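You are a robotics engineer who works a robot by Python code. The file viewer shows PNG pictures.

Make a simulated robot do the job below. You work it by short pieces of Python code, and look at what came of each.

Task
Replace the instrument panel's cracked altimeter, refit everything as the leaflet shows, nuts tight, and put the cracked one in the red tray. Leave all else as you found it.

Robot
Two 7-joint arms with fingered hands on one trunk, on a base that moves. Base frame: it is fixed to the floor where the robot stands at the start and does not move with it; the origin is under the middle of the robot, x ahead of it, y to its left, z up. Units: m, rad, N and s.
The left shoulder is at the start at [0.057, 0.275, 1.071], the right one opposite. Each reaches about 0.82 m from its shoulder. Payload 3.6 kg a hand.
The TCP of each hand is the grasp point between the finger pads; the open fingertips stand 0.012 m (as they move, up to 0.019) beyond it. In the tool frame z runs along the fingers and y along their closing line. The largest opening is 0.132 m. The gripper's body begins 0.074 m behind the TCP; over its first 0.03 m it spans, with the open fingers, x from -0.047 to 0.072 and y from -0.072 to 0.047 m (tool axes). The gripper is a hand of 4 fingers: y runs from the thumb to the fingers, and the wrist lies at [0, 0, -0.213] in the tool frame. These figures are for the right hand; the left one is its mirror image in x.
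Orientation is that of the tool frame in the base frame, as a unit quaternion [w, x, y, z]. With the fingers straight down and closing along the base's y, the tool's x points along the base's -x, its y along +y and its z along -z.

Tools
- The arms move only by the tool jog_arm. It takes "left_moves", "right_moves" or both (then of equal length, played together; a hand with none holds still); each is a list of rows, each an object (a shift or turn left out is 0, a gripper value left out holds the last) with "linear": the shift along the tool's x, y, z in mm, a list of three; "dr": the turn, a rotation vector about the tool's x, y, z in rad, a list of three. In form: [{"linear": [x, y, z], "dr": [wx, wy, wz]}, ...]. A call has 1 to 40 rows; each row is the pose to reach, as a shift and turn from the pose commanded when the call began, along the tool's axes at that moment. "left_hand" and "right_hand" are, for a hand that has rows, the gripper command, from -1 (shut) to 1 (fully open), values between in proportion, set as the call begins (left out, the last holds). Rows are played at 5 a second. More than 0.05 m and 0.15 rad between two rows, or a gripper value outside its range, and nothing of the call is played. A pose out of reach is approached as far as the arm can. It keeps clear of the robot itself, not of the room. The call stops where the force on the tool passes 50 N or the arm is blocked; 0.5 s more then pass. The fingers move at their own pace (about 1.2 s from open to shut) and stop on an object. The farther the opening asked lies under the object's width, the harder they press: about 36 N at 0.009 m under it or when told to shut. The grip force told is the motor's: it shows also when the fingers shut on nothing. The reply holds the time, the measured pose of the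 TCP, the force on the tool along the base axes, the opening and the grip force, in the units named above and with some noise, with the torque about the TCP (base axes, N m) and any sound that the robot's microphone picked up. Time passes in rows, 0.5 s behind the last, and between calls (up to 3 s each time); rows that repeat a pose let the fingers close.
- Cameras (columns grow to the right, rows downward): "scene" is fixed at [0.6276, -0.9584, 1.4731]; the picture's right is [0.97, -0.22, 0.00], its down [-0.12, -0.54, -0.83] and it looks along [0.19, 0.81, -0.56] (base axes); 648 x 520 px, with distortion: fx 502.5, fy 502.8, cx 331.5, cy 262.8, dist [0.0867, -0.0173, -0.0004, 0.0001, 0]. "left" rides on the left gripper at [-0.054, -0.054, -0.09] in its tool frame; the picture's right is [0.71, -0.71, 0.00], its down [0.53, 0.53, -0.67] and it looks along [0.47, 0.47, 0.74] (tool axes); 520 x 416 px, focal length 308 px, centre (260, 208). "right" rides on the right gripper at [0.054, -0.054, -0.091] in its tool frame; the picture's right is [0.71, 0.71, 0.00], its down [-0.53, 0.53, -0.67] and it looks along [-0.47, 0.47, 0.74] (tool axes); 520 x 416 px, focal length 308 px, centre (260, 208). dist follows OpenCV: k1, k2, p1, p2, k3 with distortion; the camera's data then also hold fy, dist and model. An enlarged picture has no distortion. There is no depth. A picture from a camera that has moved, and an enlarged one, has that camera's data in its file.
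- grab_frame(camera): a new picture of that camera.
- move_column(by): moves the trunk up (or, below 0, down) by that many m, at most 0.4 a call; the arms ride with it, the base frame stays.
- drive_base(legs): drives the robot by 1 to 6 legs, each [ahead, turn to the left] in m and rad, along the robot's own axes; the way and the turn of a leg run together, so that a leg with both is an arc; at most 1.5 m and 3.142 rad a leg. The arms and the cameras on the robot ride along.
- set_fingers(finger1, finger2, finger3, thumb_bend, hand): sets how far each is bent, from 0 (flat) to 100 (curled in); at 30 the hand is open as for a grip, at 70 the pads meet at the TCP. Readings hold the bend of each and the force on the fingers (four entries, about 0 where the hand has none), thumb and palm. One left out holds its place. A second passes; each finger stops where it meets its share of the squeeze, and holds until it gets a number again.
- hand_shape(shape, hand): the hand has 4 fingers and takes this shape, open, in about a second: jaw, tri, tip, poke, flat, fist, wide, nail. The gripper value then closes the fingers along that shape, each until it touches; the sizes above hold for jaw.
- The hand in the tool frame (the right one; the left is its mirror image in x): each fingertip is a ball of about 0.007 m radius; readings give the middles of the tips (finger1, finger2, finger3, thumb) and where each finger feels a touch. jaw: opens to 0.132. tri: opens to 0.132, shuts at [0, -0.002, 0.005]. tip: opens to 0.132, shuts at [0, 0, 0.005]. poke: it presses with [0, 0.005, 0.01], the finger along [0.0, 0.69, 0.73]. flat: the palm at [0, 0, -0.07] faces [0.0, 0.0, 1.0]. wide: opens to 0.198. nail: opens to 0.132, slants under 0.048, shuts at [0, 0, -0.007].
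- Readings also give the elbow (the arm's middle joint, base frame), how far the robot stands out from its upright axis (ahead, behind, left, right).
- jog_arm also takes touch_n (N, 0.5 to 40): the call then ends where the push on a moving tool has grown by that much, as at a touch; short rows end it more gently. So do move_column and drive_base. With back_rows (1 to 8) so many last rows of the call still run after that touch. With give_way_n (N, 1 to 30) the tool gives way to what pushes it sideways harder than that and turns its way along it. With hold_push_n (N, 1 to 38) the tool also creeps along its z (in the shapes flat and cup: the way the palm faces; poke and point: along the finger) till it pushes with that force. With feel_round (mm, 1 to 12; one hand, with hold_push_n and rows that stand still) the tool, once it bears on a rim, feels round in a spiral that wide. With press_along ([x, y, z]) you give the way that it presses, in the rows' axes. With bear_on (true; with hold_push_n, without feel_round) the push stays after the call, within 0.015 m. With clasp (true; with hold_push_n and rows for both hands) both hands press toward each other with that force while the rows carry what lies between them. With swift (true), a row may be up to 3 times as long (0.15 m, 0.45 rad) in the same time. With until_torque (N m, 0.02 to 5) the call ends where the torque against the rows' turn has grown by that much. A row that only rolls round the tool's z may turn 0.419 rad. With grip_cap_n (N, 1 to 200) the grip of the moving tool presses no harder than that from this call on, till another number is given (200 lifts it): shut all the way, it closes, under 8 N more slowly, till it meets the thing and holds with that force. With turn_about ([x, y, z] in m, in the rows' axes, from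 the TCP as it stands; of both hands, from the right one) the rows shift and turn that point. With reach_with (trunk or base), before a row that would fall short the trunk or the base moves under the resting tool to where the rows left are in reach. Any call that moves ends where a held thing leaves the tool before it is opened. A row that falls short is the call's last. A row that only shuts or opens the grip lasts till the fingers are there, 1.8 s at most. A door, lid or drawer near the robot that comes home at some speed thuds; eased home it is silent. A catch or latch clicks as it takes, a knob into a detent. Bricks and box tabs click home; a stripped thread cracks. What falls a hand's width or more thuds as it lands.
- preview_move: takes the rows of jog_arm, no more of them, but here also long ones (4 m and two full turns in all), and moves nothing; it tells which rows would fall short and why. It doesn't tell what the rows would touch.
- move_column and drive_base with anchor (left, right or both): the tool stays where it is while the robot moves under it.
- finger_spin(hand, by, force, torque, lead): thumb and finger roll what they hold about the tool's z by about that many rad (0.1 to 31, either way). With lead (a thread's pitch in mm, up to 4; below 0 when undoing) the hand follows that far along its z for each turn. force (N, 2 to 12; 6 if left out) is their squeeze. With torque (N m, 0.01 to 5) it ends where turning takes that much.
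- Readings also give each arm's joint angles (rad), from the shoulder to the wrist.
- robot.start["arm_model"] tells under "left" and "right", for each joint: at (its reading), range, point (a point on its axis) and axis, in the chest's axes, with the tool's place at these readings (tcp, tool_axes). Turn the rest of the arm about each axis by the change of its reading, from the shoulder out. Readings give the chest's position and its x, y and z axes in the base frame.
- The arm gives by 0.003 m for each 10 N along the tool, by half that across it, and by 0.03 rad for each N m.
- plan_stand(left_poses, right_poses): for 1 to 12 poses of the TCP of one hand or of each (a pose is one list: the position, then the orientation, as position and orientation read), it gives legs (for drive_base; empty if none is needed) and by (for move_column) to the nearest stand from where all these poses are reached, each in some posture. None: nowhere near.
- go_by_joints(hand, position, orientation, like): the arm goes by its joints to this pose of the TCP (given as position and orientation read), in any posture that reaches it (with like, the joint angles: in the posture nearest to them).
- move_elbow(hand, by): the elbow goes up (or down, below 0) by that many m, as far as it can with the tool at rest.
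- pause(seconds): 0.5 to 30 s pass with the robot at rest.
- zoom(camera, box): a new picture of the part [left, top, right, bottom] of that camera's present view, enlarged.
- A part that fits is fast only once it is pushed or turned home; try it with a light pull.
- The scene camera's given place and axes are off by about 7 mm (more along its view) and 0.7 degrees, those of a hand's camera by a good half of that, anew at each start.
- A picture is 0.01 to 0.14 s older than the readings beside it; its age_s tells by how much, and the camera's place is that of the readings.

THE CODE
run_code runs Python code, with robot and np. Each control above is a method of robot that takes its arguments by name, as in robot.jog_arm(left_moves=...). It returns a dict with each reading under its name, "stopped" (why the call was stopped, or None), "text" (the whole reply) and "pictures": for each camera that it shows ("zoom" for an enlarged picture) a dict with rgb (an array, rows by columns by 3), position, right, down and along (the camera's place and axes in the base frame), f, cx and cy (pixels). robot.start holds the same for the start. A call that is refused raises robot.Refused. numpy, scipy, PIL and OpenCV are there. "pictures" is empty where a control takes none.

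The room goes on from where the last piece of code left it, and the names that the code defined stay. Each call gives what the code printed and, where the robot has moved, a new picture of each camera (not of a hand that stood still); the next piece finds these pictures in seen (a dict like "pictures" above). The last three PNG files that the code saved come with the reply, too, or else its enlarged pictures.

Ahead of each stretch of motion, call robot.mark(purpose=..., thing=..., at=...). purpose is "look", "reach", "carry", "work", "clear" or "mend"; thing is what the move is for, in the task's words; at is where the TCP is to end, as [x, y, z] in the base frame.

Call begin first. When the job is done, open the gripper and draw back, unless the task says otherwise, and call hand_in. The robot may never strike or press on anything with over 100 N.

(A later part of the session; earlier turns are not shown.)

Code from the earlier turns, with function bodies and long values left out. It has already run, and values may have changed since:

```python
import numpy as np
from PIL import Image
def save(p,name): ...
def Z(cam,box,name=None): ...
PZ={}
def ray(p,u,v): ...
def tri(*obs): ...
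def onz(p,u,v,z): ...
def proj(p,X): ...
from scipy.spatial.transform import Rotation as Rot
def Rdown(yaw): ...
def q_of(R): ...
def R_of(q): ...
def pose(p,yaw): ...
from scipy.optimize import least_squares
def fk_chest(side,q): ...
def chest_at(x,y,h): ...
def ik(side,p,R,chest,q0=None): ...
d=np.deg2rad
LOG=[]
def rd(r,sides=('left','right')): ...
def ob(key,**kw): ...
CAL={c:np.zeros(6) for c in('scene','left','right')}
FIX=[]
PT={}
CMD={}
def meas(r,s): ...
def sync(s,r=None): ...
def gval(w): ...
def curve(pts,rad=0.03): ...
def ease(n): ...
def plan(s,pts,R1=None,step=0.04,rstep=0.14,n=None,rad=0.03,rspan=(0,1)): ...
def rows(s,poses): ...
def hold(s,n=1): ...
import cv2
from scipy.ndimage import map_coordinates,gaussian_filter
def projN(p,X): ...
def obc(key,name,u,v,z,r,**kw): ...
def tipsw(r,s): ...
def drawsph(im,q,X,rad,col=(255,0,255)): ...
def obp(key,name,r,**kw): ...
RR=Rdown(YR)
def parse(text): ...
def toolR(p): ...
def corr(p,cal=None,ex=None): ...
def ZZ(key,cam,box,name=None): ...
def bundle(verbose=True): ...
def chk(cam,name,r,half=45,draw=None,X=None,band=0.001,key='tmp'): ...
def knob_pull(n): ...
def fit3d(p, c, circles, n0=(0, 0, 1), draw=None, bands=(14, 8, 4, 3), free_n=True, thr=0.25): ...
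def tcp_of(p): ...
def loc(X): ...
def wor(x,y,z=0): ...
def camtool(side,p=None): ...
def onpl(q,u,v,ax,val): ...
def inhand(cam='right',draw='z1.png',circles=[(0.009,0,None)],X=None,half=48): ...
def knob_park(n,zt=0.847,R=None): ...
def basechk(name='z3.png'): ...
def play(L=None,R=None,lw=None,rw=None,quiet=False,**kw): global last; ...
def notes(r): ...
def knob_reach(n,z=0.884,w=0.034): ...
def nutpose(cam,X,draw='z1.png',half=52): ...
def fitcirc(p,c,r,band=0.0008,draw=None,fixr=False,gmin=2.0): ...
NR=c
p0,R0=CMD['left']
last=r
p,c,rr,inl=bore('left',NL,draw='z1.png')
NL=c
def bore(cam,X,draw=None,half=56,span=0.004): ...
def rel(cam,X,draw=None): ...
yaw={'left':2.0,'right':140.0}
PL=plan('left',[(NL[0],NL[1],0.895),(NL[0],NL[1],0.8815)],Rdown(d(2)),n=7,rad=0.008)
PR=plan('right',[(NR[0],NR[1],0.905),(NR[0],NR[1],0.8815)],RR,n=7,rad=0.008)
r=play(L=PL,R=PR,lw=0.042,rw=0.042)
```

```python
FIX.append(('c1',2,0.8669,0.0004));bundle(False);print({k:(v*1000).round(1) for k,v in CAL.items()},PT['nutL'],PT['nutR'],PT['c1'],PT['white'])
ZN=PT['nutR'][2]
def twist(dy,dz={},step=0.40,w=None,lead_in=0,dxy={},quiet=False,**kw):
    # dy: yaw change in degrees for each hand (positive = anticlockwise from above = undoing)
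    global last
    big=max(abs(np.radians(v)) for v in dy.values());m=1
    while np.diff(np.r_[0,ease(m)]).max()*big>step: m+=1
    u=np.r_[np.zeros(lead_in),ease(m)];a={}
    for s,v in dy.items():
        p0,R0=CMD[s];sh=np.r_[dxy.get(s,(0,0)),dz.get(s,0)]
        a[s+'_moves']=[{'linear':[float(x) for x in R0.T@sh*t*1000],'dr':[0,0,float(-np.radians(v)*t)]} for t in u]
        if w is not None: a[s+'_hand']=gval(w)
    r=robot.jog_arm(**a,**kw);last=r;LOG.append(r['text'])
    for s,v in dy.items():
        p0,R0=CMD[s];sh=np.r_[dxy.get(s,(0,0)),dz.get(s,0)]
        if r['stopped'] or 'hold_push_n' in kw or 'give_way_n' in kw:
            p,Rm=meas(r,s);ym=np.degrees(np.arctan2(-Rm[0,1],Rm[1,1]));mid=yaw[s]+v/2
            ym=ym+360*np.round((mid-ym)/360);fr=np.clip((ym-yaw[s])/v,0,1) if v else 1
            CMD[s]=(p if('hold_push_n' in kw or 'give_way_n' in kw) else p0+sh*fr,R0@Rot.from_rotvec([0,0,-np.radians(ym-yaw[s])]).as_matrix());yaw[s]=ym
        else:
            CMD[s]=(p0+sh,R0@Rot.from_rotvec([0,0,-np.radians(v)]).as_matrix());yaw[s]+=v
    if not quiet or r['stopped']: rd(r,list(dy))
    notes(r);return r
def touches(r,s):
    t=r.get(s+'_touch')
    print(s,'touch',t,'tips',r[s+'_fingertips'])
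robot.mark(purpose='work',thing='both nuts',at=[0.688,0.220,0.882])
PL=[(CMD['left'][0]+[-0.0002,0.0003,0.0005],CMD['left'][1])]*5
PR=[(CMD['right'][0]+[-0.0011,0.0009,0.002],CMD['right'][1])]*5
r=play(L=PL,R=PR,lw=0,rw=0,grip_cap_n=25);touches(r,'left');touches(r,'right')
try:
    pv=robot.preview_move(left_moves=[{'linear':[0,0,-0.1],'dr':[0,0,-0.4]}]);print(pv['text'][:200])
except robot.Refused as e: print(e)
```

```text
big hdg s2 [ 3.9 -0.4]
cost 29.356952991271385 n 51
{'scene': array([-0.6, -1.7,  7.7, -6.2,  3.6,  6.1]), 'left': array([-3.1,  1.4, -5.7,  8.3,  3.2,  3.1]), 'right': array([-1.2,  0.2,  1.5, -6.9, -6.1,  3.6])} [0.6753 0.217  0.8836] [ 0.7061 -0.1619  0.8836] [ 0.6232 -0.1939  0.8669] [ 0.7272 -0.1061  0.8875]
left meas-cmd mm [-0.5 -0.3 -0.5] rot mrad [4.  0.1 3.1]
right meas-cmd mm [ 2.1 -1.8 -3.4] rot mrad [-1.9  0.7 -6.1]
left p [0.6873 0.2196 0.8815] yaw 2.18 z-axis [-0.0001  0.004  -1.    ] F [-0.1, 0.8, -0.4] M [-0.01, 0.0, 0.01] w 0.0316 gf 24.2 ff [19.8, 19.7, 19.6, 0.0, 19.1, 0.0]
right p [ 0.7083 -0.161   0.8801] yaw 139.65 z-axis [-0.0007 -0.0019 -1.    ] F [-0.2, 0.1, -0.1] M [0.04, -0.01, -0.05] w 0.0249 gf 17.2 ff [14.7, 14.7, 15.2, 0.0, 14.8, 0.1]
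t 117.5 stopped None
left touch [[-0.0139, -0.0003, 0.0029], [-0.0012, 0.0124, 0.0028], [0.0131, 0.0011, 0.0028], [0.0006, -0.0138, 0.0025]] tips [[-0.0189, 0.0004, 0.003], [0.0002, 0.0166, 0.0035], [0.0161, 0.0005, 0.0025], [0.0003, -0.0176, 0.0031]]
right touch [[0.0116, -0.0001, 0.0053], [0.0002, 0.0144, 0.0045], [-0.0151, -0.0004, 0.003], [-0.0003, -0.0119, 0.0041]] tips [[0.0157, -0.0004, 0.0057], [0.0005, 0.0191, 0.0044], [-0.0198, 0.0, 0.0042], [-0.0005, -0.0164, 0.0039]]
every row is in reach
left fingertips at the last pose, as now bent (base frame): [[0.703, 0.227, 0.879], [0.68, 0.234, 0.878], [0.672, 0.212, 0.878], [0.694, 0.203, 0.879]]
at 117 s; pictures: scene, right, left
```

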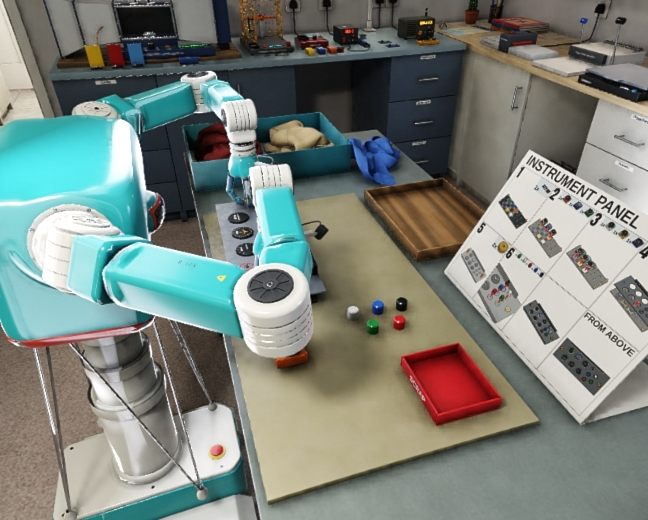

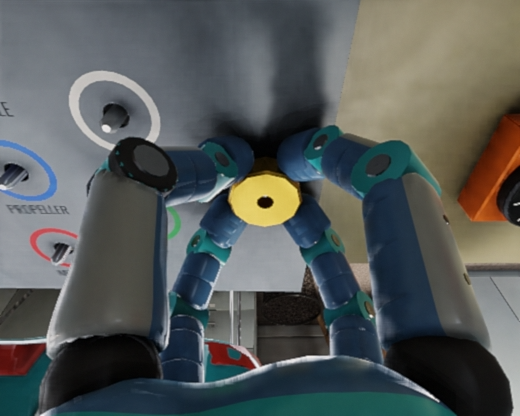

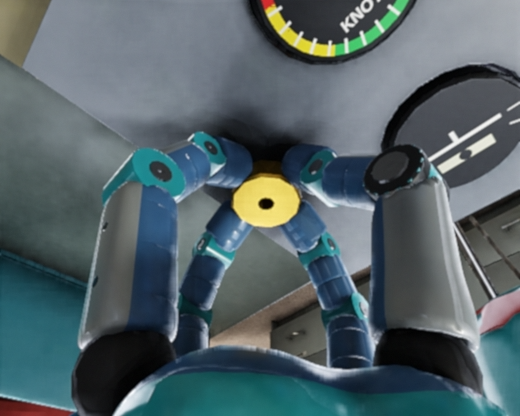

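```python
def nutz(cam,XY,draw=None):
    # 3D place of the nut's top from its bore and the known axis XY
    p,c,rr,inl=bore(cam,np.r_[XY[:2],NZ[cam]],draw);o=corr(p)['position'];dv=c-o
    s=((np.array(XY[:2])-o[:2])@dv[:2])/(dv[:2]@dv[:2]);cz=o+s*dv;t,R=tcp_of(p)
    print(cam,'bore',c,'r %.2f'%(rr*1000),inl,'if on axis',cz,'tcp',t);return c,cz,t
NZ={'left':ZN,'right':ZN}
nutz('left',NL);nutz('right',NR)
try:
    r=twist({'left':173,'right':173},dz={'left':0.0005,'right':0.002},dxy={'right':(-0.002,0.0003)},until_torque=1.0)
except robot.Refused as e:
    print('refused',e)
touches(last,'left');touches(last,'right')
nutz('left',NL,'z1.png');nutz('right',NR,'z2.png');
```

```text
left bore [0.6875 0.2204 0.8836] r 3.26 120 if on axis [0.6882 0.2198 0.8847] tcp [0.6875 0.2201 0.8813]
right bore [ 0.7078 -0.1611  0.8836] r 3.20 120 if on axis [ 0.7074 -0.1611  0.8831] tcp [ 0.7076 -0.1611  0.8803]
left p [0.6881 0.2183 0.8817] yaw 175.30 z-axis [ 0.0018 -0.0041 -1.    ] F [2.3, -1.3, 0.4] M [-0.04, 0.01, -0.01] w 0.0316 gf 24.3 ff [19.8, 19.9, 20.6, 0.0, 18.2, 0.1]
right p [ 0.7046 -0.1603  0.8817] yaw -47.44 z-axis [-0.0071 -0.0012 -1.    ] F [-2.6, -0.5, -3.4] M [0.02, -0.03, 0.03] w 0.0246 gf 25.5 ff [21.4, 21.0, 22.2, 0.1, 22.0, 0.0]
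t 120.1 stopped None
left touch [[-0.0137, -0.0002, 0.0028], [-0.0003, 0.013, 0.0034], [0.0134, -0.0001, 0.0032], [-0.0004, -0.0135, 0.0028]] tips [[-0.0189, 0.0004, 0.003], [0.0002, 0.0166, 0.0035], [0.0173, -0.0004, 0.0027], [0.0003, -0.0176, 0.0031]]
right touch [[0.0117, -0.0005, 0.0041], [0.0, 0.015, 0.004], [-0.0153, 0.0001, 0.004], [0.0003, -0.0121, 0.0035]] tips [[0.0163, 0.0, 0.0039], [0.0003, 0.0179, 0.0039], [-0.018, -0.0004, 0.0036], [-0.0005, -0.0164, 0.0039]]
left bore [0.6896 0.2171 0.8836] r 3.34 120 if on axis [0.6876 0.2193 0.8869] tcp [0.6889 0.2181 0.8823]
right bore [ 0.7053 -0.16    0.8836] r 3.31 120 if on axis [ 0.7073 -0.1601  0.8812] tcp [ 0.7047 -0.1601  0.882 ]
at 120 s; pictures: scene, right, left, z1.png, z2.png
```

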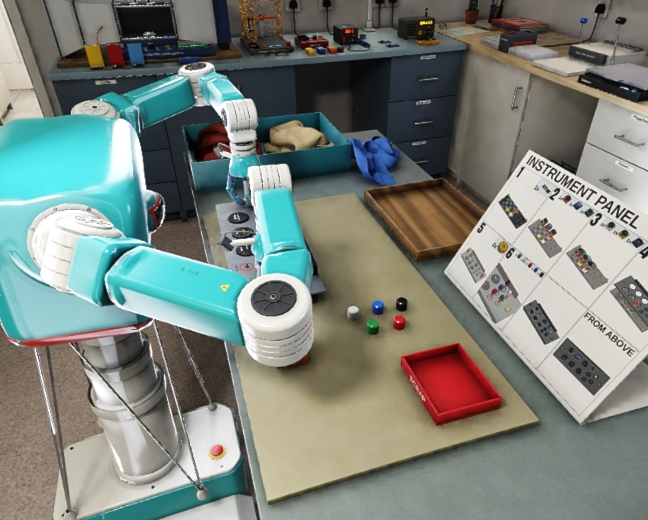

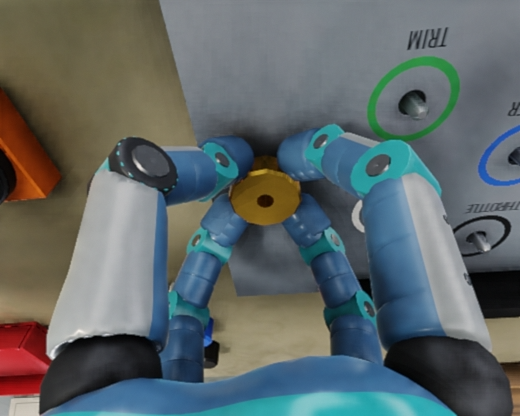

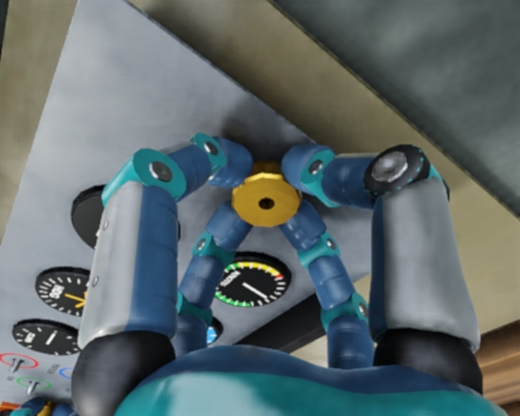

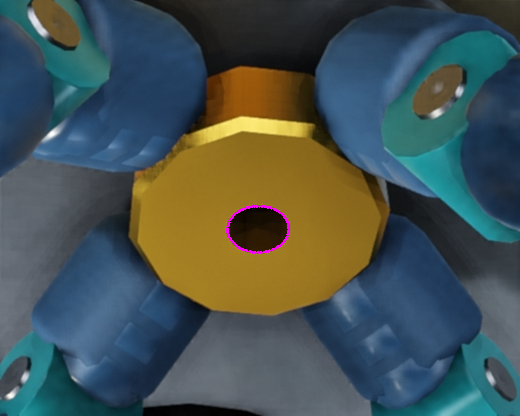

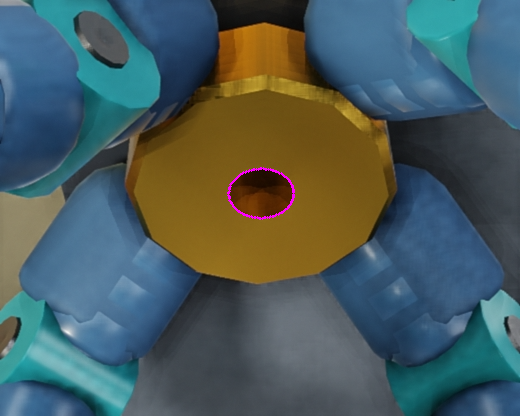

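```python
def polyfit(p,c,Rv,draw=None,freeR=False,free_n=False,n0=(0,0)):
    q=corr(p);img=gaussian_filter(p['rgb'].astype(float),(0.8,0.8,0));H,W=img.shape[:2]
    tt=np.linspace(0.2,0.8,6)
    def pts(x):
        n=np.array([x[5],x[6],1.]);n/=np.linalg.norm(n);a=np.cross([0,1,0],n);a/=np.linalg.norm(a);b=np.cross(n,a)
        an=x[3]+np.arange(13)*np.pi/6;V=x[:3]+x[4]*(np.cos(an)[:,None]*a+np.sin(an)[:,None]*b)
        P=(V[:-1,None]*(1-tt)[None,:,None]+V[1:,None]*tt[None,:,None]).reshape(-1,3)
        uv=projN(q,V);Tn=np.repeat(np.diff(uv,axis=0),len(tt),0)
        th=np.radians(np.arange(0,360,10));f=lambda t:projN(q,x[:3]+0.00325*(np.cos(t)[:,None]*a+np.sin(t)[:,None]*b))
        U=np.vstack([projN(q,P),f(th)]);Tn=np.vstack([Tn,f(th+.01)-f(th-.01)])
        N=np.stack([Tn[:,1],-Tn[:,0]],1);return U,N/np.linalg.norm(N,axis=1)[:,None],n
    def run(x,bands):
        x0=x.copy()
        for b in bands:
            U,N,_=pts(x);t=np.linspace(-b,b,4*b+1);uv=U[:,None]+t[None,:,None]*N[:,None]
            ok=((uv[...,0]>1)&(uv[...,0]<W-2)&(uv[...,1]>1)&(uv[...,1]<H-2)).all(1)
            V=np.stack([map_coordinates(img[...,k],[uv[...,1],uv[...,0]],order=1,mode='nearest') for k in range(3)],-1)
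            G=np.linalg.norm(np.gradient(V,axis=1),axis=2)*2;j=G[:,1:-1].argmax(1)+1;ok&=G.max(1)>3
            E=uv[np.arange(len(U)),j];wt=np.r_[np.ones(72),np.full(36,0.6)]
            s=least_squares(lambda y:np.r_[(((pts(y)[0]-E)*N).sum(1)*wt)[ok],(y[2]-x0[2])*(1e6 if freeR else 0),(y[4]-Rv)*(0 if freeR else 1e6),(y[5:]-np.array(n0))*(5 if free_n else 3000)],x,loss='cauchy',f_scale=0.8,x_scale=[.001,.001,.001,.05,.001,.01,.01]);x=s.x
        return x,int((np.abs(s.fun[:-4])<0.8).sum())
    o=q['position'];c=np.array(c,float);best=None
    for dz in([0] if freeR else(-0.002,0,0.002)):
        for ph in np.radians([0,7.5,15,22.5]):
            c1=o+(c-o)*(c[2]+dz-o[2])/(c[2]-o[2]);x,inl=run(np.r_[c1,ph,Rv,n0],(5,3,2))
            if best is None or inl>best[1]:best=(x,inl)
    x,inl=best
    if draw:
        im=p['rgb'].copy()
        for u,v in pts(x)[0]: cv2.circle(im,(int(round(u)),int(round(v))),1,(255,0,255),-1)
        Image.fromarray(im).save(draw)
    return x,inl
for k,n in(('l4','nutL'),('l7','nutL'),('r18','nutR')):
    c,_,_=fitcirc(PZ[k],PT[n],0.00325,band=0.001)
    x,inl=polyfit(PZ[k],c,0.0128,freeR=True);print(k,x[:3],'phase %.1f'%(np.degrees(x[3])%30),'Rv %.2f'%(x[4]*1000),inl)
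```

```text
l4 [0.6753 0.2167 0.8836] phase 4.3 Rv 13.14 101
l7 [0.6755 0.2168 0.8836] phase 4.4 Rv 13.08 106
r18 [ 0.7063 -0.1615  0.8836] phase 4.2 Rv 12.91 100
at 120 s; pictures: none, as the robot has not moved
```

```python
NP={'left':np.r_[0.6885,0.2185,ZN],'right':np.r_[0.7053,-0.160,ZN]}
def nut3(cam,draw=None,**kw):
    p,c,rr,inl=bore(cam,NP[cam]);x,inl2=polyfit(p,c,0.0130,draw=draw,**kw);t,R=tcp_of(p)
    print(cam,'nut top',x[:3],'phase %.1f'%(np.degrees(x[3])%30),'n',x[5:],'inl',inl,inl2,'rel tcp mm',((x[:3]-t)*1000).round(1))
    if inl2>45: NP[cam]=x[:3].copy()
    return x,t
for k,n in(('l4','nutL'),('l7','nutL'),('r18','nutR')):
    c,_,_=fitcirc(PZ[k],PT[n],0.00325,band=0.001);x,inl=polyfit(PZ[k],c,0.0130);print(k,x[:3],inl)
nut3('left','z1.png');nut3('right','z2.png')
print(yaw,CMD['left'][0],CMD['right'][0])
```

```text
l4 [0.6761 0.2168 0.885 ] 107
l7 [0.676  0.2169 0.8841] 107
r18 [ 0.7059 -0.1616  0.8828] 99
left nut top [0.6881 0.2188 0.8862] phase 18.0 n [-0. -0.] inl 120 107 rel tcp mm [-0.9  0.8  3.9]
right nut top [ 0.705  -0.16    0.8838] phase 26.1 n [-0.  0.] inl 120 103 rel tcp mm [0.4 0.1 1.8]
{'left': 175.0, 'right': 313.0} [0.6878 0.2199 0.8825] [ 0.7042 -0.1589  0.8855]
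at 120 s; pictures: z1.png, z2.png
```

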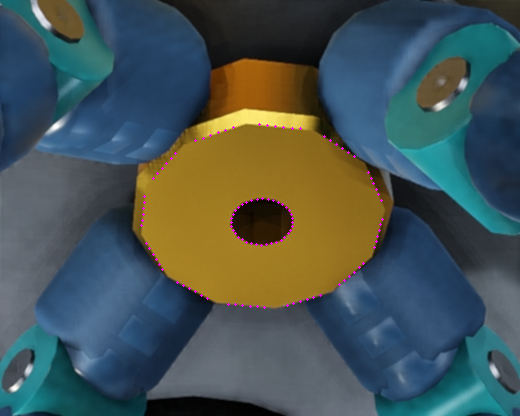

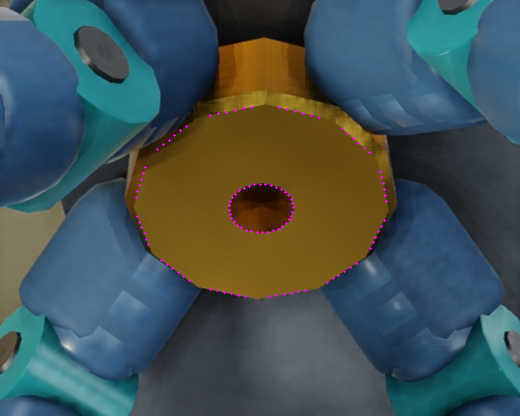

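```python
def cur(s):
    g=robot.grab_frame(camera=s)['pictures'][s];g['cam']=s;g['tcp']=meas(last,s);return tcp_of(g)[0]
ZOFF={'left':-0.0025,'right':-0.0010}   # TCP height against the measured nut top
def swing(to,sides=('left','right'),w=0.040,**kw):
    dy={s:to[s]-yaw[s] for s in sides};sh={s:NP[s]+[0,0,ZOFF[s]]-cur(s) for s in sides}
    return twist(dy,dz={s:sh[s][2] for s in sides},dxy={s:sh[s][:2] for s in sides},w=w,lead_in=2,**kw)
def regrip(sides=('left','right'),cap=20,n=4):
    P={}
    for s in sides:
        x,t=nut3(s);dv=x[:3]+[0,0,ZOFF[s]]-t;dv=np.clip(dv,-0.003,0.003);dv[np.abs(dv)<0.0005]=0
        P[s]=[(CMD[s][0]+dv,CMD[s][1])]*n
    r=play(L=P.get('left'),R=P.get('right'),lw=0 if 'left' in P else None,rw=0 if 'right' in P else None,grip_cap_n=cap,quiet=True)
    return r
LO={'left':-150,'right':18};HI={'left':175,'right':343}
r=swing(LO)
r=regrip()
touches(r,'left');touches(r,'right')
r=twist({s:HI[s]-yaw[s] for s in yaw},dz={'left':0.003,'right':0.003},until_torque=1.0)
touches(r,'left');touches(r,'right')
nut3('left','z1.png');nut3('right','z2.png');
```

```text
left p [0.6858 0.2205 0.8832] yaw -150.20 z-axis [ 0.0014  0.0024 -1.    ] F [0.0, 0.6, -0.2] M [-0.01, 0.0, 0.01] w 0.04 gf 0.1 ff [0.0, 0.0, 0.1, 0.0, 0.0, 0.0]
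right p [ 0.7063 -0.1594  0.8839] yaw 17.49 z-axis [-0.0037 -0.0026 -1.    ] F [0.2, 0.1, -0.6] M [-0.02, 0.03, -0.01] w 0.0411 gf 0.2 ff [0.0, 0.1, 0.0, 0.1, 0.0, 0.0]
t 125.2 stopped None
left nut top [0.6881 0.2193 0.8857] phase 18.4 n [ 0. -0.] inl 120 107 rel tcp mm [ 1.  -0.5  2.6]
right nut top [ 0.7061 -0.1607  0.8828] phase 26.3 n [-0.  0.] inl 119 103 rel tcp mm [ 0.3 -1.5 -1.4]
left touch [[-0.0138, -0.0003, 0.0049], [-0.0001, 0.0135, 0.005], [0.0141, -0.0001, 0.0051], [0.0003, -0.0123, 0.0055]] tips [[-0.0168, 0.0005, 0.005], [-0.0007, 0.0176, 0.0056], [0.018, -0.0003, 0.0053], [0.0003, -0.0187, 0.0049]]
right touch [[0.0135, -0.0002, 0.0056], [-0.0003, 0.0135, 0.0058], [-0.0148, 0.0004, 0.0051], [-0.0006, -0.0128, 0.0053]] tips [[0.0177, 0.0001, 0.0053], [0.0003, 0.0188, 0.0052], [-0.0199, 0.0002, 0.0054], [0.0001, -0.0171, 0.0044]]
left p [0.6872 0.2186 0.8851] yaw 175.19 z-axis [-0.0002 -0.004  -1.    ] F [-2.8, -1.0, -4.0] M [0.04, 0.02, -0.06] w 0.0227 gf 19.9 ff [17.9, 18.5, 17.4, 0.0, 17.1, 0.0]
right p [ 0.7061 -0.1612  0.8833] yaw -17.36 z-axis [-0.0017  0.0023 -1.    ] F [-1.5, 2.0, -1.7] M [0.03, 0.03, -0.03] w 0.0245 gf 20.1 ff [17.7, 18.7, 16.7, 0.0, 16.0, 0.0]
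t 130.3 stopped None
left touch [[-0.0135, 0.0003, 0.0046], [-0.0001, 0.0137, 0.0052], [0.0139, -0.0003, 0.005], [0.0001, -0.0129, 0.0047]] tips [[-0.0168, 0.0005, 0.005], [-0.0001, 0.0173, 0.0053], [0.018, -0.0003, 0.0053], [-0.0002, -0.0168, 0.0045]]
right touch [[0.0136, -0.0003, 0.004], [-0.0005, 0.0141, 0.0052], [-0.0134, 0.0, 0.0037], [0.0004, -0.0127, 0.0036]] tips [[0.0168, 0.0004, 0.0038], [-0.0005, 0.018, 0.0045], [-0.0183, 0.0005, 0.0042], [0.0001, -0.0173, 0.0041]]
left nut top [0.6876 0.2187 0.8869] phase 11.8 n [ 0. -0.] inl 120 106 rel tcp mm [0.1 0.1 2.3]
right nut top [ 0.7056 -0.1611  0.8846] phase 23.1 n [-0.  0.] inl 120 100 rel tcp mm [-0.3 -0.   1.7]
at 130 s; pictures: scene, right, left, z1.png, z2.png
```

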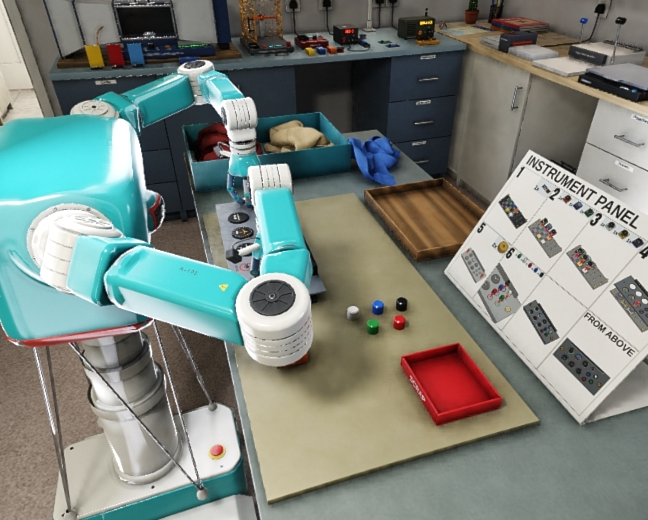

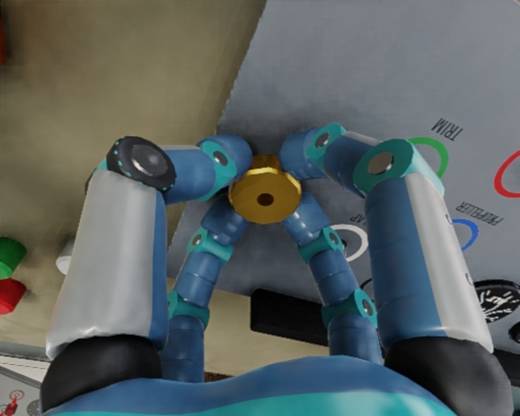

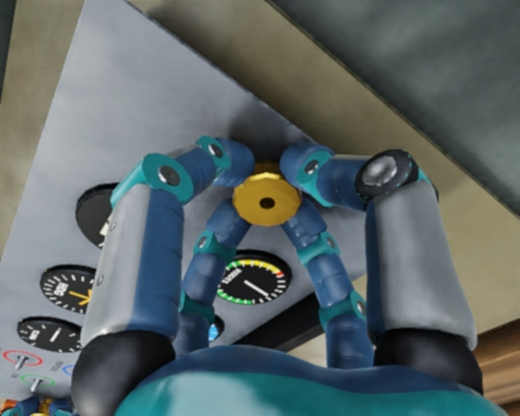

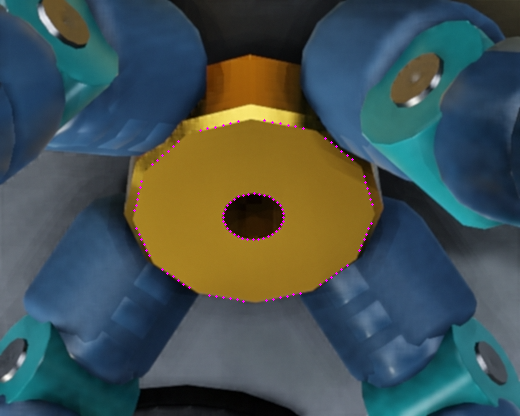

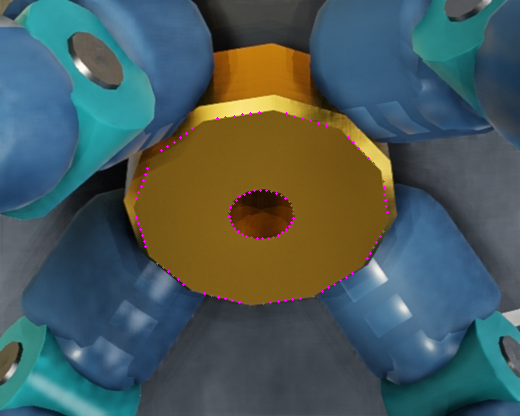

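```python
def twist(dy,dz={},step=0.40,w=None,lead_in=0,tail=0,dxy={},quiet=False,**kw):
    global last
    big=max(abs(np.radians(v)) for v in dy.values());m=1
    while np.diff(np.r_[0,ease(m)]).max()*big>step: m+=1
    u=np.r_[np.zeros(lead_in),ease(m),np.ones(tail)];u[lead_in+m-1]=1;a={}
    for s,v in dy.items():
        p0,R0=CMD[s];sh=np.r_[dxy.get(s,(0,0)),dz.get(s,0)]
        a[s+'_moves']=[{'linear':[float(x) for x in R0.T@sh*t*1000],'dr':[0,0,float(-np.radians(v)*t)]} for t in u]
        if w is not None: a[s+'_hand']=gval(w)
    r=robot.jog_arm(**a,**kw);last=r;LOG.append(r['text'])
    for s,v in dy.items():
        p0,R0=CMD[s];sh=np.r_[dxy.get(s,(0,0)),dz.get(s,0)]
        if r['stopped'] or 'hold_push_n' in kw or 'give_way_n' in kw:
            p,Rm=meas(r,s);ym=np.degrees(np.arctan2(-Rm[0,1],Rm[1,1]));mid=yaw[s]+v/2
            ym=ym+360*np.round((mid-ym)/360);fr=np.clip((ym-yaw[s])/v,0,1) if v else 1
            CMD[s]=(p if('hold_push_n' in kw or 'give_way_n' in kw) else p0+sh*fr,R0@Rot.from_rotvec([0,0,-np.radians(ym-yaw[s])]).as_matrix());yaw[s]=ym
        else:
            CMD[s]=(p0+sh,R0@Rot.from_rotvec([0,0,-np.radians(v)]).as_matrix());yaw[s]+=v
    if not quiet or r['stopped']: rd(r,list(dy))
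    notes(r);return r
TURNS={'left':(165+325)/360,'right':(173+325)/360}
ZOFF={'left':-0.002,'right':-0.0005}
def undo_stroke(sides=('left','right'),dz=0.0026):
    swing(LO,sides,quiet=True);regrip(sides)
    r=twist({s:HI[s]-yaw[s] for s in sides},dz={s:dz for s in sides},tail=2,quiet=True,until_torque=1.0)
    F={}
    for s in sides:
        TURNS[s]+=325/360;F[s]=r.get(s+'_mean force',r[s+'_wrist_force']);print(s,'turns %.2f'%TURNS[s],'F',F[s],'tcp',r[s+'_position']);nut3(s,'z1.png' if s=='left' else 'z2.png')
    return F
F=undo_stroke()
if max(F['left'][2],F['right'][2])<-1.2: F=undo_stroke()
```

```text
left nut top [0.6881 0.218  0.8861] phase 12.0 n [ 0. -0.] inl 120 105 rel tcp mm [ 0.  -1.  -0.2]
right nut top [ 0.7061 -0.1611  0.8849] phase 23.2 n [-0.  0.] inl 120 105 rel tcp mm [-0.3 -0.1 -1.8]
left turns 2.26 F [-0.37, 2.2, -3.31] tcp [0.6885, 0.2192, 0.8851]
left nut top [0.689  0.2187 0.8871] phase 7.8 n [-0. -0.] inl 120 100 rel tcp mm [-0.6 -0.   1. ]
right turns 2.29 F [0.73, 2.71, -3.0] tcp [0.7056, -0.1613, 0.8838]
right nut top [ 0.7053 -0.161   0.8851] phase 21.5 n [-0.  0.] inl 120 102 rel tcp mm [-0.1  0.1  1.2]
left nut top [0.6881 0.2188 0.8872] phase 7.6 n [ 0. -0.] inl 120 106 rel tcp mm [1.4 0.6 1.2]
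right nut top [ 0.7068 -0.1622  0.885 ] phase 21.4 n [-0.  0.] inl 120 102 rel tcp mm [ 0.5 -0.3 -2. ]
left turns 3.17 F [-1.36, 1.82, -3.72] tcp [0.6873, 0.2197, 0.8853]
left nut top [0.6885 0.2189 0.8885] phase 5.3 n [-0. -0.] inl 120 108 rel tcp mm [-0.1 -0.7  2.6]
right turns 3.19 F [-6.26, 1.8, 0.13] tcp [0.7031, -0.1605, 0.8839]
right nut top [ 0.7048 -0.1608  0.8858] phase 16.1 n [-0. -0.] inl 120 98 rel tcp mm [ 1.4 -0.2  1.1]
at 153 s; pictures: scene, right, z1.png, z2.png
```

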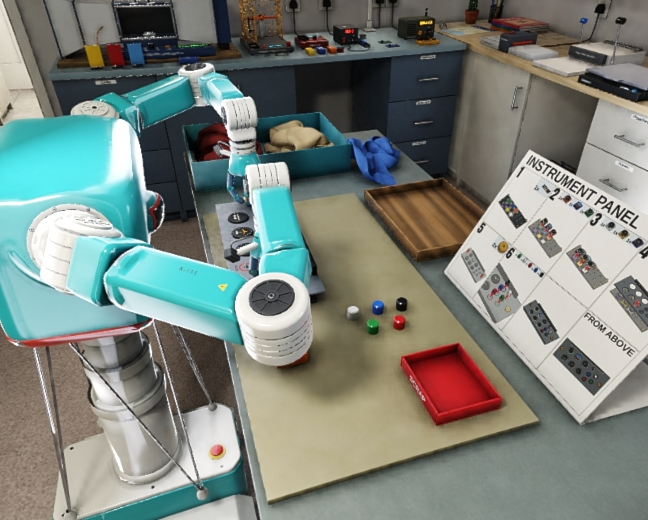

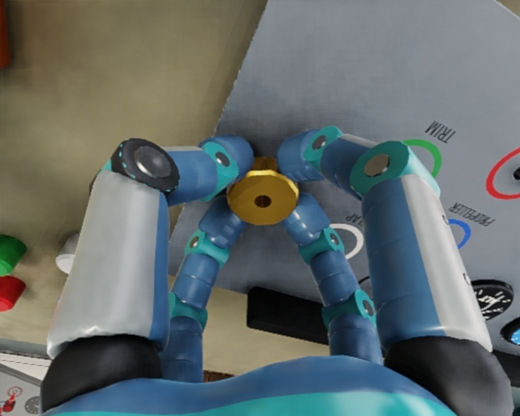

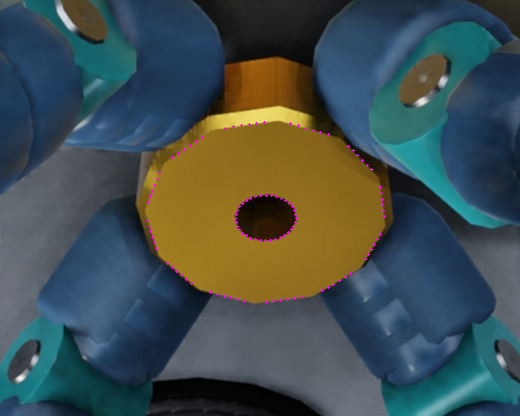

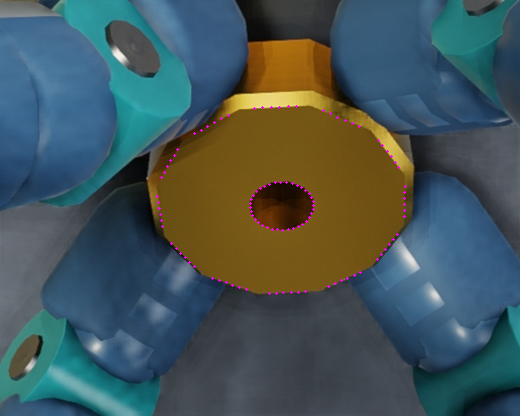

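```python
print(last['text']);print(CMD['left'][0],CMD['right'][0]);rd(last)
print([ (parse(t).get('right_position'),parse(t).get('right_wrist_force')) for t in LOG[-7:]])
```

```text
t: 152.5
left_position: [0.6873, 0.2197, 0.8853]
left_orientation: [-0.002, 0.999, -0.043, 0.0]
left_wrist_force: [-1.2, 3.1, -3.9]
left_mean force: [-1.36, 1.82, -3.72]
left_wrist_torque: [0.01, 0.04, -0.02]
left_grip_width: 0.0212
left_grip_force: 20.0
left_shape: jaw
left_bend: [64.0, 63.0, 64.0, 64.0]
left_finger forces: [18.3, 18.3, 16.7, 0.1, 20.0, 0.0]
left_fingertips: [[-0.0174, 0.0005, 0.0051], [0.0001, 0.0179, 0.0047], [0.0177, 0.0003, 0.0054], [-0.0006, -0.0155, 0.0053]]
left_touch: [[-0.0123, 0.0002, 0.0055], [0.0002, 0.0152, 0.0048], [0.0139, -0.0001, 0.0048], [0.0, -0.0125, 0.0047]]
left_joint angles: [1.522, 1.023, -1.19, 2.183, -1.449, 1.574, 2.876]
left_elbow: [0.6069, 0.4988, 1.0977]
right_position: [0.7031, -0.1605, 0.8839]
right_orientation: [-0.001, 0.146, 0.989, 0.0]
right_wrist_force: [-7.0, 1.8, 0.4]
right_mean force: [-6.26, 1.8, 0.13]
right_wrist_torque: [0.08, 0.06, -0.03]
right_grip_width: 0.0232
right_grip_force: 19.8
right_shape: jaw
right_bend: [65.0, 64.0, 63.0, 63.0]
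right_finger forces: [15.5, 20.8, 18.1, 0.0, 19.6, 0.0]
right_fingertips: [[0.015, -0.0007, 0.0039], [-0.0001, 0.0182, 0.0047], [-0.0201, -0.0003, 0.0039], [0.0, -0.0164, 0.0052]]
right_touch: [[0.0126, -0.0003, 0.004], [-0.0009, 0.0151, 0.0051], [-0.016, 0.0009, 0.0039], [-0.0012, -0.0134, 0.0049]]
right_joint angles: [1.234, 1.059, -0.866, 2.29, -1.496, 1.773, -2.854]
right_elbow: [0.6705, -0.4435, 1.0399]
left joints allow a turn about the tool's z of: [5.76, -0.175]
right joints allow a turn about the tool's z of: [5.76, 0.0]
trunk travel left (down, up): [-0.323, 0.353]
robot x, y, heading: [0.3379, 0.0107, 0.094]
stands out: [0.422, 0.261, 0.516, 0.555]
chest position: [0.3552, 0.0165, 1.0467]
chest axes: [[0.9925, 0.0933, -0.0791], [-0.0937, 0.9956, -0.0006], [0.0787, 0.008, 0.9969]]
[0.6889 0.2199 0.8885] [ 0.7043 -0.1603  0.8892]
left p [0.6873 0.2197 0.8853] yaw 175.07 z-axis [ 0.0002  0.004  -1.    ] F [-1.2, 3.1, -3.9] M [0.01, 0.04, -0.02] w 0.0212 gf 20.0 ff [18.3, 18.3, 16.7, 0.1, 20.0, 0.0]
right p [ 0.7031 -0.1605  0.8839] yaw -16.80 z-axis [-0.002   0.0003 -1.    ] F [-7.0, 1.8, 0.4] M [0.08, 0.06, -0.03] w 0.0232 gf 19.8 ff [15.5, 20.8, 18.1, 0.0, 19.6, 0.0]
t 152.5 stopped None
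[([0.7061, -0.1612, 0.8833], [-1.5, 2.0, -1.7]), ([0.7061, -0.1607, 0.8866], [-0.1, -0.4, -0.6]), ([0.7059, -0.1611, 0.8823], [-0.9, 0.1, 0.0]), ([0.7056, -0.1613, 0.8838], [0.1, 3.5, -3.4]), ([0.7066, -0.1624, 0.8866], [-0.4, 0.5, 0.6]), ([0.7053, -0.1623, 0.8838], [-1.8, -0.5, 0.5]), ([0.7031, -0.1605, 0.8839], [-7.0, 1.8, 0.4])]
at 153 s; pictures: none, as the robot has not moved
```

```python
ZOFF={'left':-0.0015,'right':-0.0005}
def undo_stroke(sides=('left','right'),dz={'left':0.0028,'right':0.0036}):
    swing(LO,sides,quiet=True);regrip(sides);z0={s:NP[s][2] for s in sides}
    r=twist({s:HI[s]-yaw[s] for s in sides},dz=dz,tail=2,quiet=True,until_torque=1.0)
    F={}
    for s in sides:
        TURNS[s]+=325/360;F[s]=r.get(s+'_mean force',r[s+'_wrist_force']);print(s,'turns %.2f'%TURNS[s],'F',F[s],'tcp',r[s+'_position'],'cmd',CMD[s][0]);nut3(s,'z1.png' if s=='left' else 'z2.png')
        F[s]=(F[s],NP[s][2]-z0[s])
    return F
def engaged(F): return all(f[0][2]<-1.5 and f[1]<0.0022 for f in F.values())
F=undo_stroke()
if engaged(F): F=undo_stroke()
```

```text
left nut top [0.688  0.2189 0.8884] phase 4.8 n [ 0. -0.] inl 120 108 rel tcp mm [-1.1 -0.2 -0.8]
right nut top [ 0.7052 -0.162   0.8868] phase 16.7 n [-0.  0.] inl 120 105 rel tcp mm [-2.  -0.4 -1.2]
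left turns 4.07 F [0.16, 0.11, -0.48] tcp [0.6872, 0.2178, 0.889] cmd [0.6876 0.2192 0.8902]
left nut top [0.6886 0.2178 0.8906] phase 3.4 n [ 0.     -0.0001] inl 120 103 rel tcp mm [ 0.8 -0.1  1.4]
right turns 4.09 F [-1.83, 1.9, -0.23] tcp [0.7058, -0.1619, 0.8893] cmd [ 0.7037 -0.1605  0.8917]
right nut top [ 0.7059 -0.1616  0.8899] phase 6.4 n [ 0. -0.] inl 120 100 rel tcp mm [ 0.1 -0.1  0.3]
at 164 s; pictures: scene, right, left, z1.png, z2.png
```

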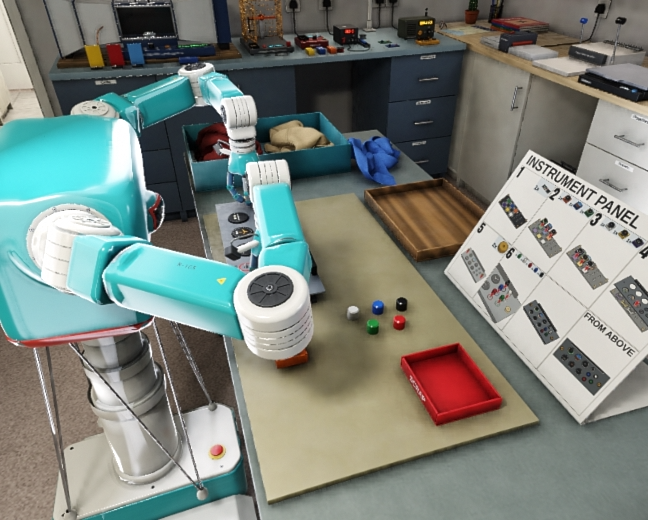

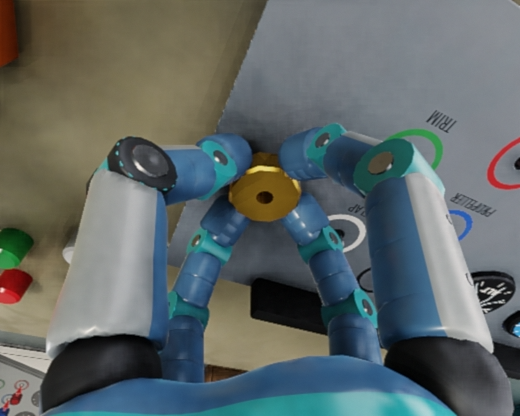

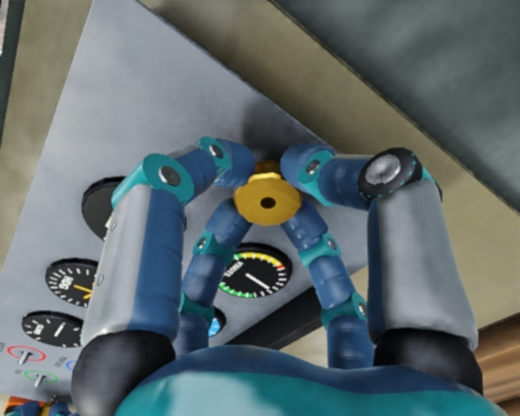

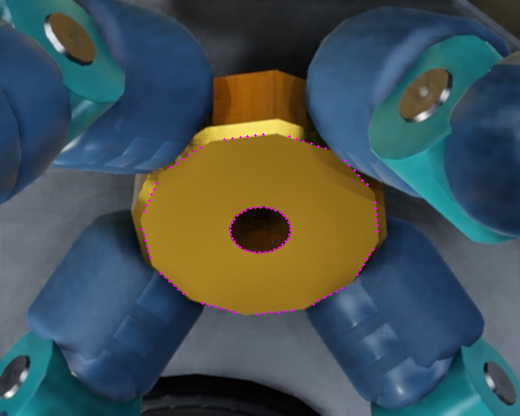

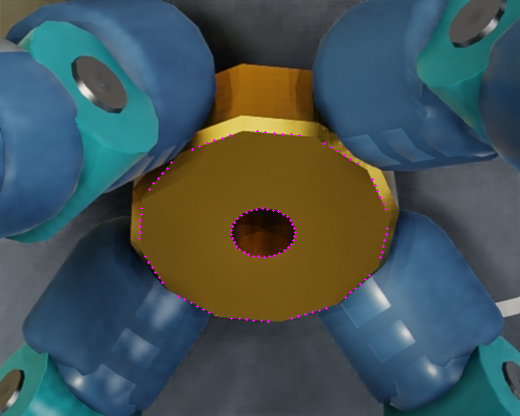

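```python
STUD={'left':np.array([0.6881,0.2186]),'right':np.array([0.7057,-0.1617])}
robot.mark(purpose='carry',thing='both nuts',at=[0.688,0.218,0.905])
r=play(L=plan('left',[CMD['left'][0]+[0,0,0.014]],n=4),R=plan('right',[CMD['right'][0]+[0,0,0.014]],n=4),touch_n=4)
for s in NP: NP[s]=NP[s]+[0,0,0.0135]
nut3('left',free_n=True);nut3('right',free_n=True)
g=ZZ('lA','left',[0,0,520,416],'z1.png');ZZ('rA','right',[0,0,520,416],'z2.png')
ZZ('sD','scene',[170,100,370,260],'z3.png');
```

```text
left meas-cmd mm [ 0.2 -0.4 -1.2] rot mrad [ 0.1  2.  -6.8]
right meas-cmd mm [ 2.  -1.2 -2.2] rot mrad [-0.3 -2.  -4.3]
left p [0.6878 0.2188 0.903 ] yaw 174.61 z-axis [-0.002   0.0001 -1.    ] F [-0.3, -0.3, -0.1] M [0.02, -0.01, 0.02] w 0.0255 gf 20.2 ff [17.8, 18.0, 17.9, 0.0, 17.1, 0.1]
right p [ 0.7057 -0.1617  0.9035] yaw -17.25 z-axis [ 0.002  -0.0003 -1.    ] F [-0.4, -0.4, -1.0] M [0.02, 0.0, 0.02] w 0.0239 gf 20.0 ff [18.0, 19.2, 18.1, 0.0, 19.8, 0.1]
t 165.1 stopped None
left nut top [0.6885 0.2182 0.9055] phase 3.6 n [-0.0039 -0.0075] inl 120 102 rel tcp mm [0.6 0.1 1.8]
right nut top [ 0.706  -0.1619  0.9037] phase 6.5 n [0.0031 0.0001] inl 120 103 rel tcp mm [-0.  -0.2  0.5]
at 165 s; pictures: scene, right, left, z1.png, z2.png, z3.png
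```

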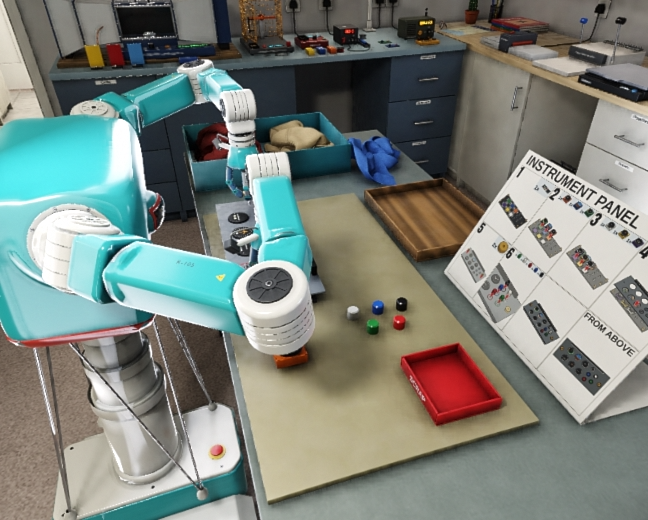

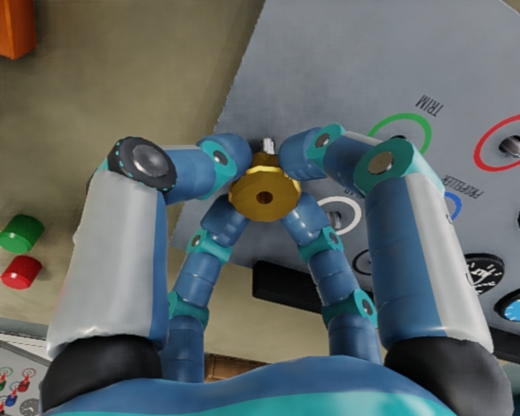

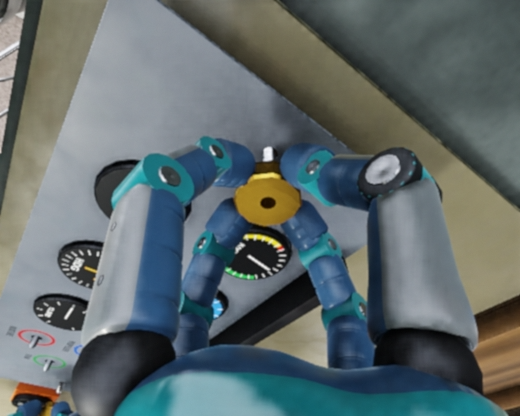

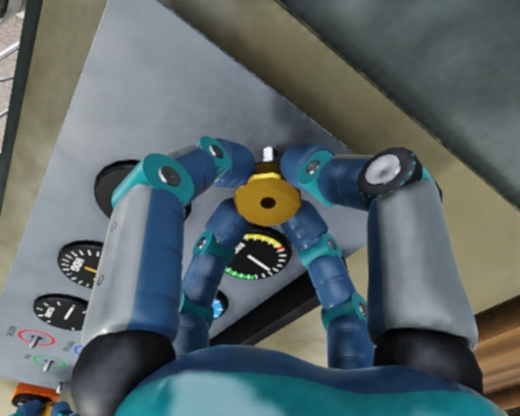

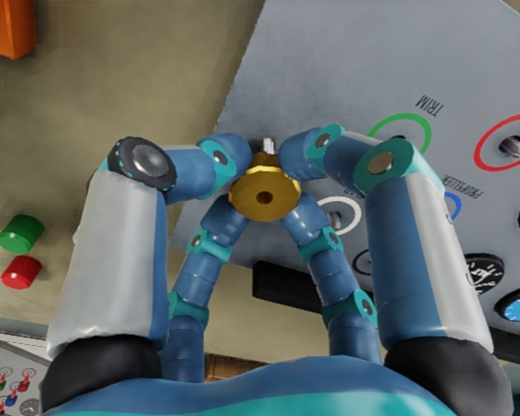

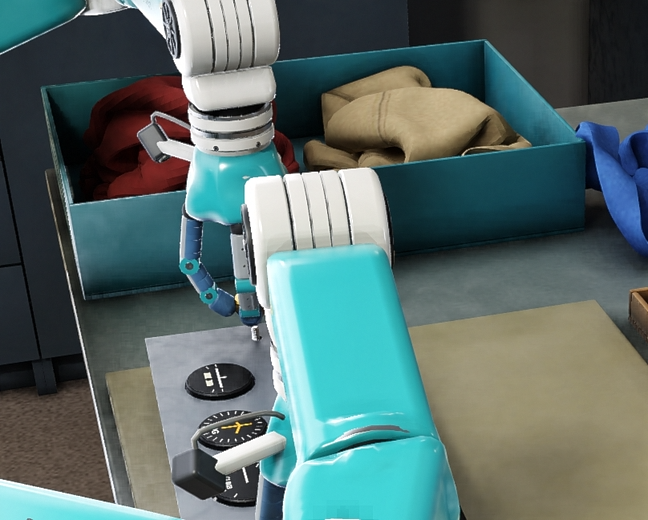

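```python
q=corr(PZ['sD'])
for nm,uv,z in[('box bl',(85,299),0.826),('box br',(584,229),0.826),('mat bl',(596,301),0.8335),('mat fl',(106,373),0.8335),('c3',(145,338),0.8669)]:print(nm,onz(q,*uv,z))
print('box rim',[onz(q,66,206,z) for z in(0.92,0.94)])
q=corr(PZ['lA'])
for uv in[(280,0),(520,232)]:print('mat edge',onz(q,*uv,0.8335))
def ypath(s,pts,y1,step=0.04,n=None,rad=0.025,span=(0,1)):
    # like plan, but with an unwrapped yaw
    p0,R0=CMD[s];c,sl=curve([p0]+list(pts),rad);dy=np.radians(y1-yaw[s]);m=1
    tilt=Rot.from_matrix(R0@Rdown(d(yaw[s])).T).as_rotvec()
    while True:
        u=ease(m if n is None else n);du=np.diff(np.r_[0,u]).max()
        if n is not None or(du*sl[-1]<=step and du*abs(dy)/(span[1]-span[0])<=0.145):break
        m+=1
    f=lambda t:np.clip((t-span[0])/(span[1]-span[0]),0,1)
    return [(np.array([np.interp(t*sl[-1],sl,c[:,j]) for j in range(3)]),Rot.from_rotvec(tilt*(1-t)).as_matrix()@Rdown(d(yaw[s])+dy*f(t))) for t in u]
NPARK={'left':(0.80,0.325),'right':(0.785,-0.265)}
pl,pr=CMD['left'][0],CMD['right'][0]
PL=ypath('left',[(pl[0],pl[1],0.92),(*NPARK['left'],0.92),(*NPARK['left'],0.850)],110)
PR=ypath('right',[(pr[0],pr[1],0.92),(*NPARK['right'],0.92),(*NPARK['right'],0.856)],230)
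print(len(PL),len(PR))
print(robot.preview_move(left_moves=rows('left',PL))['text']);print(robot.preview_move(right_moves=rows('right',PR))['text'])
```

```text
box bl [0.5524 0.4096 0.826 ]
box br [1.0182 0.4504 0.826 ]
mat bl [0.9843 0.2852 0.8335]
mat fl [0.5677 0.2535 0.8335]
c3 [0.6023 0.2414 0.8669]
box rim [array([0.5506, 0.3941, 0.92  ]), array([0.5534, 0.3452, 0.94  ])]
mat edge [0.6557 0.2671 0.8335]
mat edge [0.9    0.2747 0.8335]
10 16
every row is in reach
left fingertips at the last pose, as now bent (base frame): [[0.794, 0.339, 0.844], [0.783, 0.318, 0.844], [0.805, 0.307, 0.845], [0.815, 0.33, 0.845]]
every row is in reach
right fingertips at the last pose, as now bent (base frame): [[0.796, -0.255, 0.85], [0.799, -0.279, 0.849], [0.774, -0.281, 0.85], [0.773, -0.256, 0.849]]
at 165 s; pictures: scene
```

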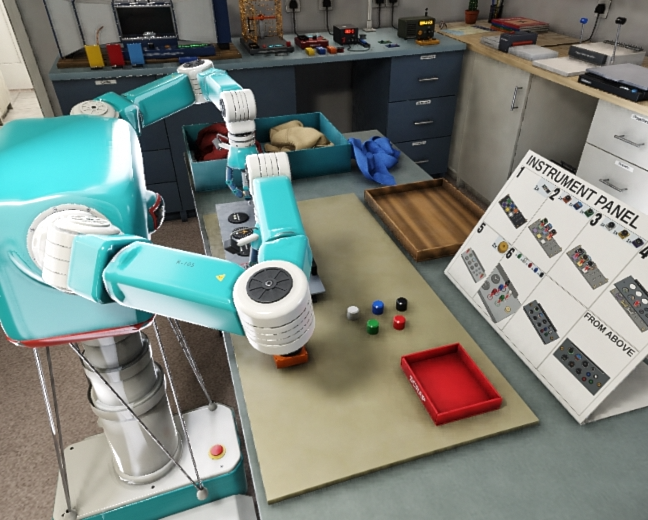

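```python
robot.mark(purpose='carry',thing='both nuts',at=[0.80,0.325,0.842])
PR=ypath('right',[(pr[0],pr[1],0.92),(*NPARK['right'],0.92),(*NPARK['right'],0.857)],230,n=17)
PL=ypath('left',[(pl[0],pl[1],0.92),(*NPARK['left'],0.92),(*NPARK['left'],0.852)],50,n=17)
r=play(L=PL,R=PR);yaw.update(left=50,right=230)
r=play(R=plan('right',[(*NPARK['right'],0.844)],n=5),touch_n=2.5)
NP['right']=cur('right')+[0,0,0.0005];nut3('right','z2.png',free_n=True)
r=play(L=plan('left',[(*NPARK['left'],0.832)],n=7),touch_n=2.5)
NP['left']=cur('left')+[0,0,0.0015];nut3('left','z1.png',free_n=True)
NPK={s:NP[s].copy() for s in NP}
```

```text
left meas-cmd mm [-3.   0.3 -0.7] rot mrad [ 0.8 -1.8  1. ]
right meas-cmd mm [ 2.4 -0.5 -3. ] rot mrad [-1.  -2.7 -3.5]
left p [0.797  0.3253 0.8513] yaw 50.05 z-axis [ 0.0018  0.0008 -1.    ] F [0.2, -0.2, 0.0] M [0.04, 0.04, 0.02] w 0.0258 gf 20.1 ff [17.2, 18.5, 17.5, 0.0, 18.3, 0.0]
right p [ 0.7874 -0.2655  0.854 ] yaw -130.20 z-axis [ 0.0027 -0.001  -1.    ] F [-0.6, -0.4, 0.1] M [-0.01, -0.04, -0.01] w 0.024 gf 20.2 ff [17.1, 18.5, 17.6, 0.0, 19.3, 0.0]
t 169.0 stopped None
right meas-cmd mm [ 0.3 -1.7  3.5] rot mrad [-1.  -2.7 -1.7]
right p [ 0.7853 -0.2667  0.8475] yaw -130.10 z-axis [ 0.0027 -0.001  -1.    ] F [1.5, -0.6, 0.7] M [0.02, -0.01, -0.01] w 0.024 gf 20.1 ff [17.6, 18.6, 18.0, 0.0, 19.5, 0.0]
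t 170.4 stopped stopped in row 5 (right hand): the force on the tool changed by as much as was asked; the commanded pose now lies on the row's line, as far along as the tool got
right nut top [ 0.7847 -0.2663  0.8488] phase 11.1 n [ 0.0033 -0.0047] inl 120 102 rel tcp mm [-0.1  0.8  1.2]
left meas-cmd mm [-2.5 -1.8  3.3] rot mrad [-0.1 -4.5  5.4]
left p [0.7975 0.3232 0.8353] yaw 50.31 z-axis [ 0.0045 -0.0001 -1.    ] F [0.5, 0.0, 0.7] M [0.01, -0.06, 0.0] w 0.0258 gf 20.1 ff [17.9, 18.5, 17.8, 0.0, 18.5, 0.1]
t 172.3 stopped stopped in row 7 (left hand): the force on the tool changed by as much as was asked; the commanded pose now lies on the row's line, as far along as the tool got
left nut top [0.7971 0.3228 0.8374] phase 29.1 n [-0.0109  0.012 ] inl 120 107 rel tcp mm [-0.2 -0.5  2.2]
at 172 s; pictures: scene, right, left, z2.png, z1.png
```

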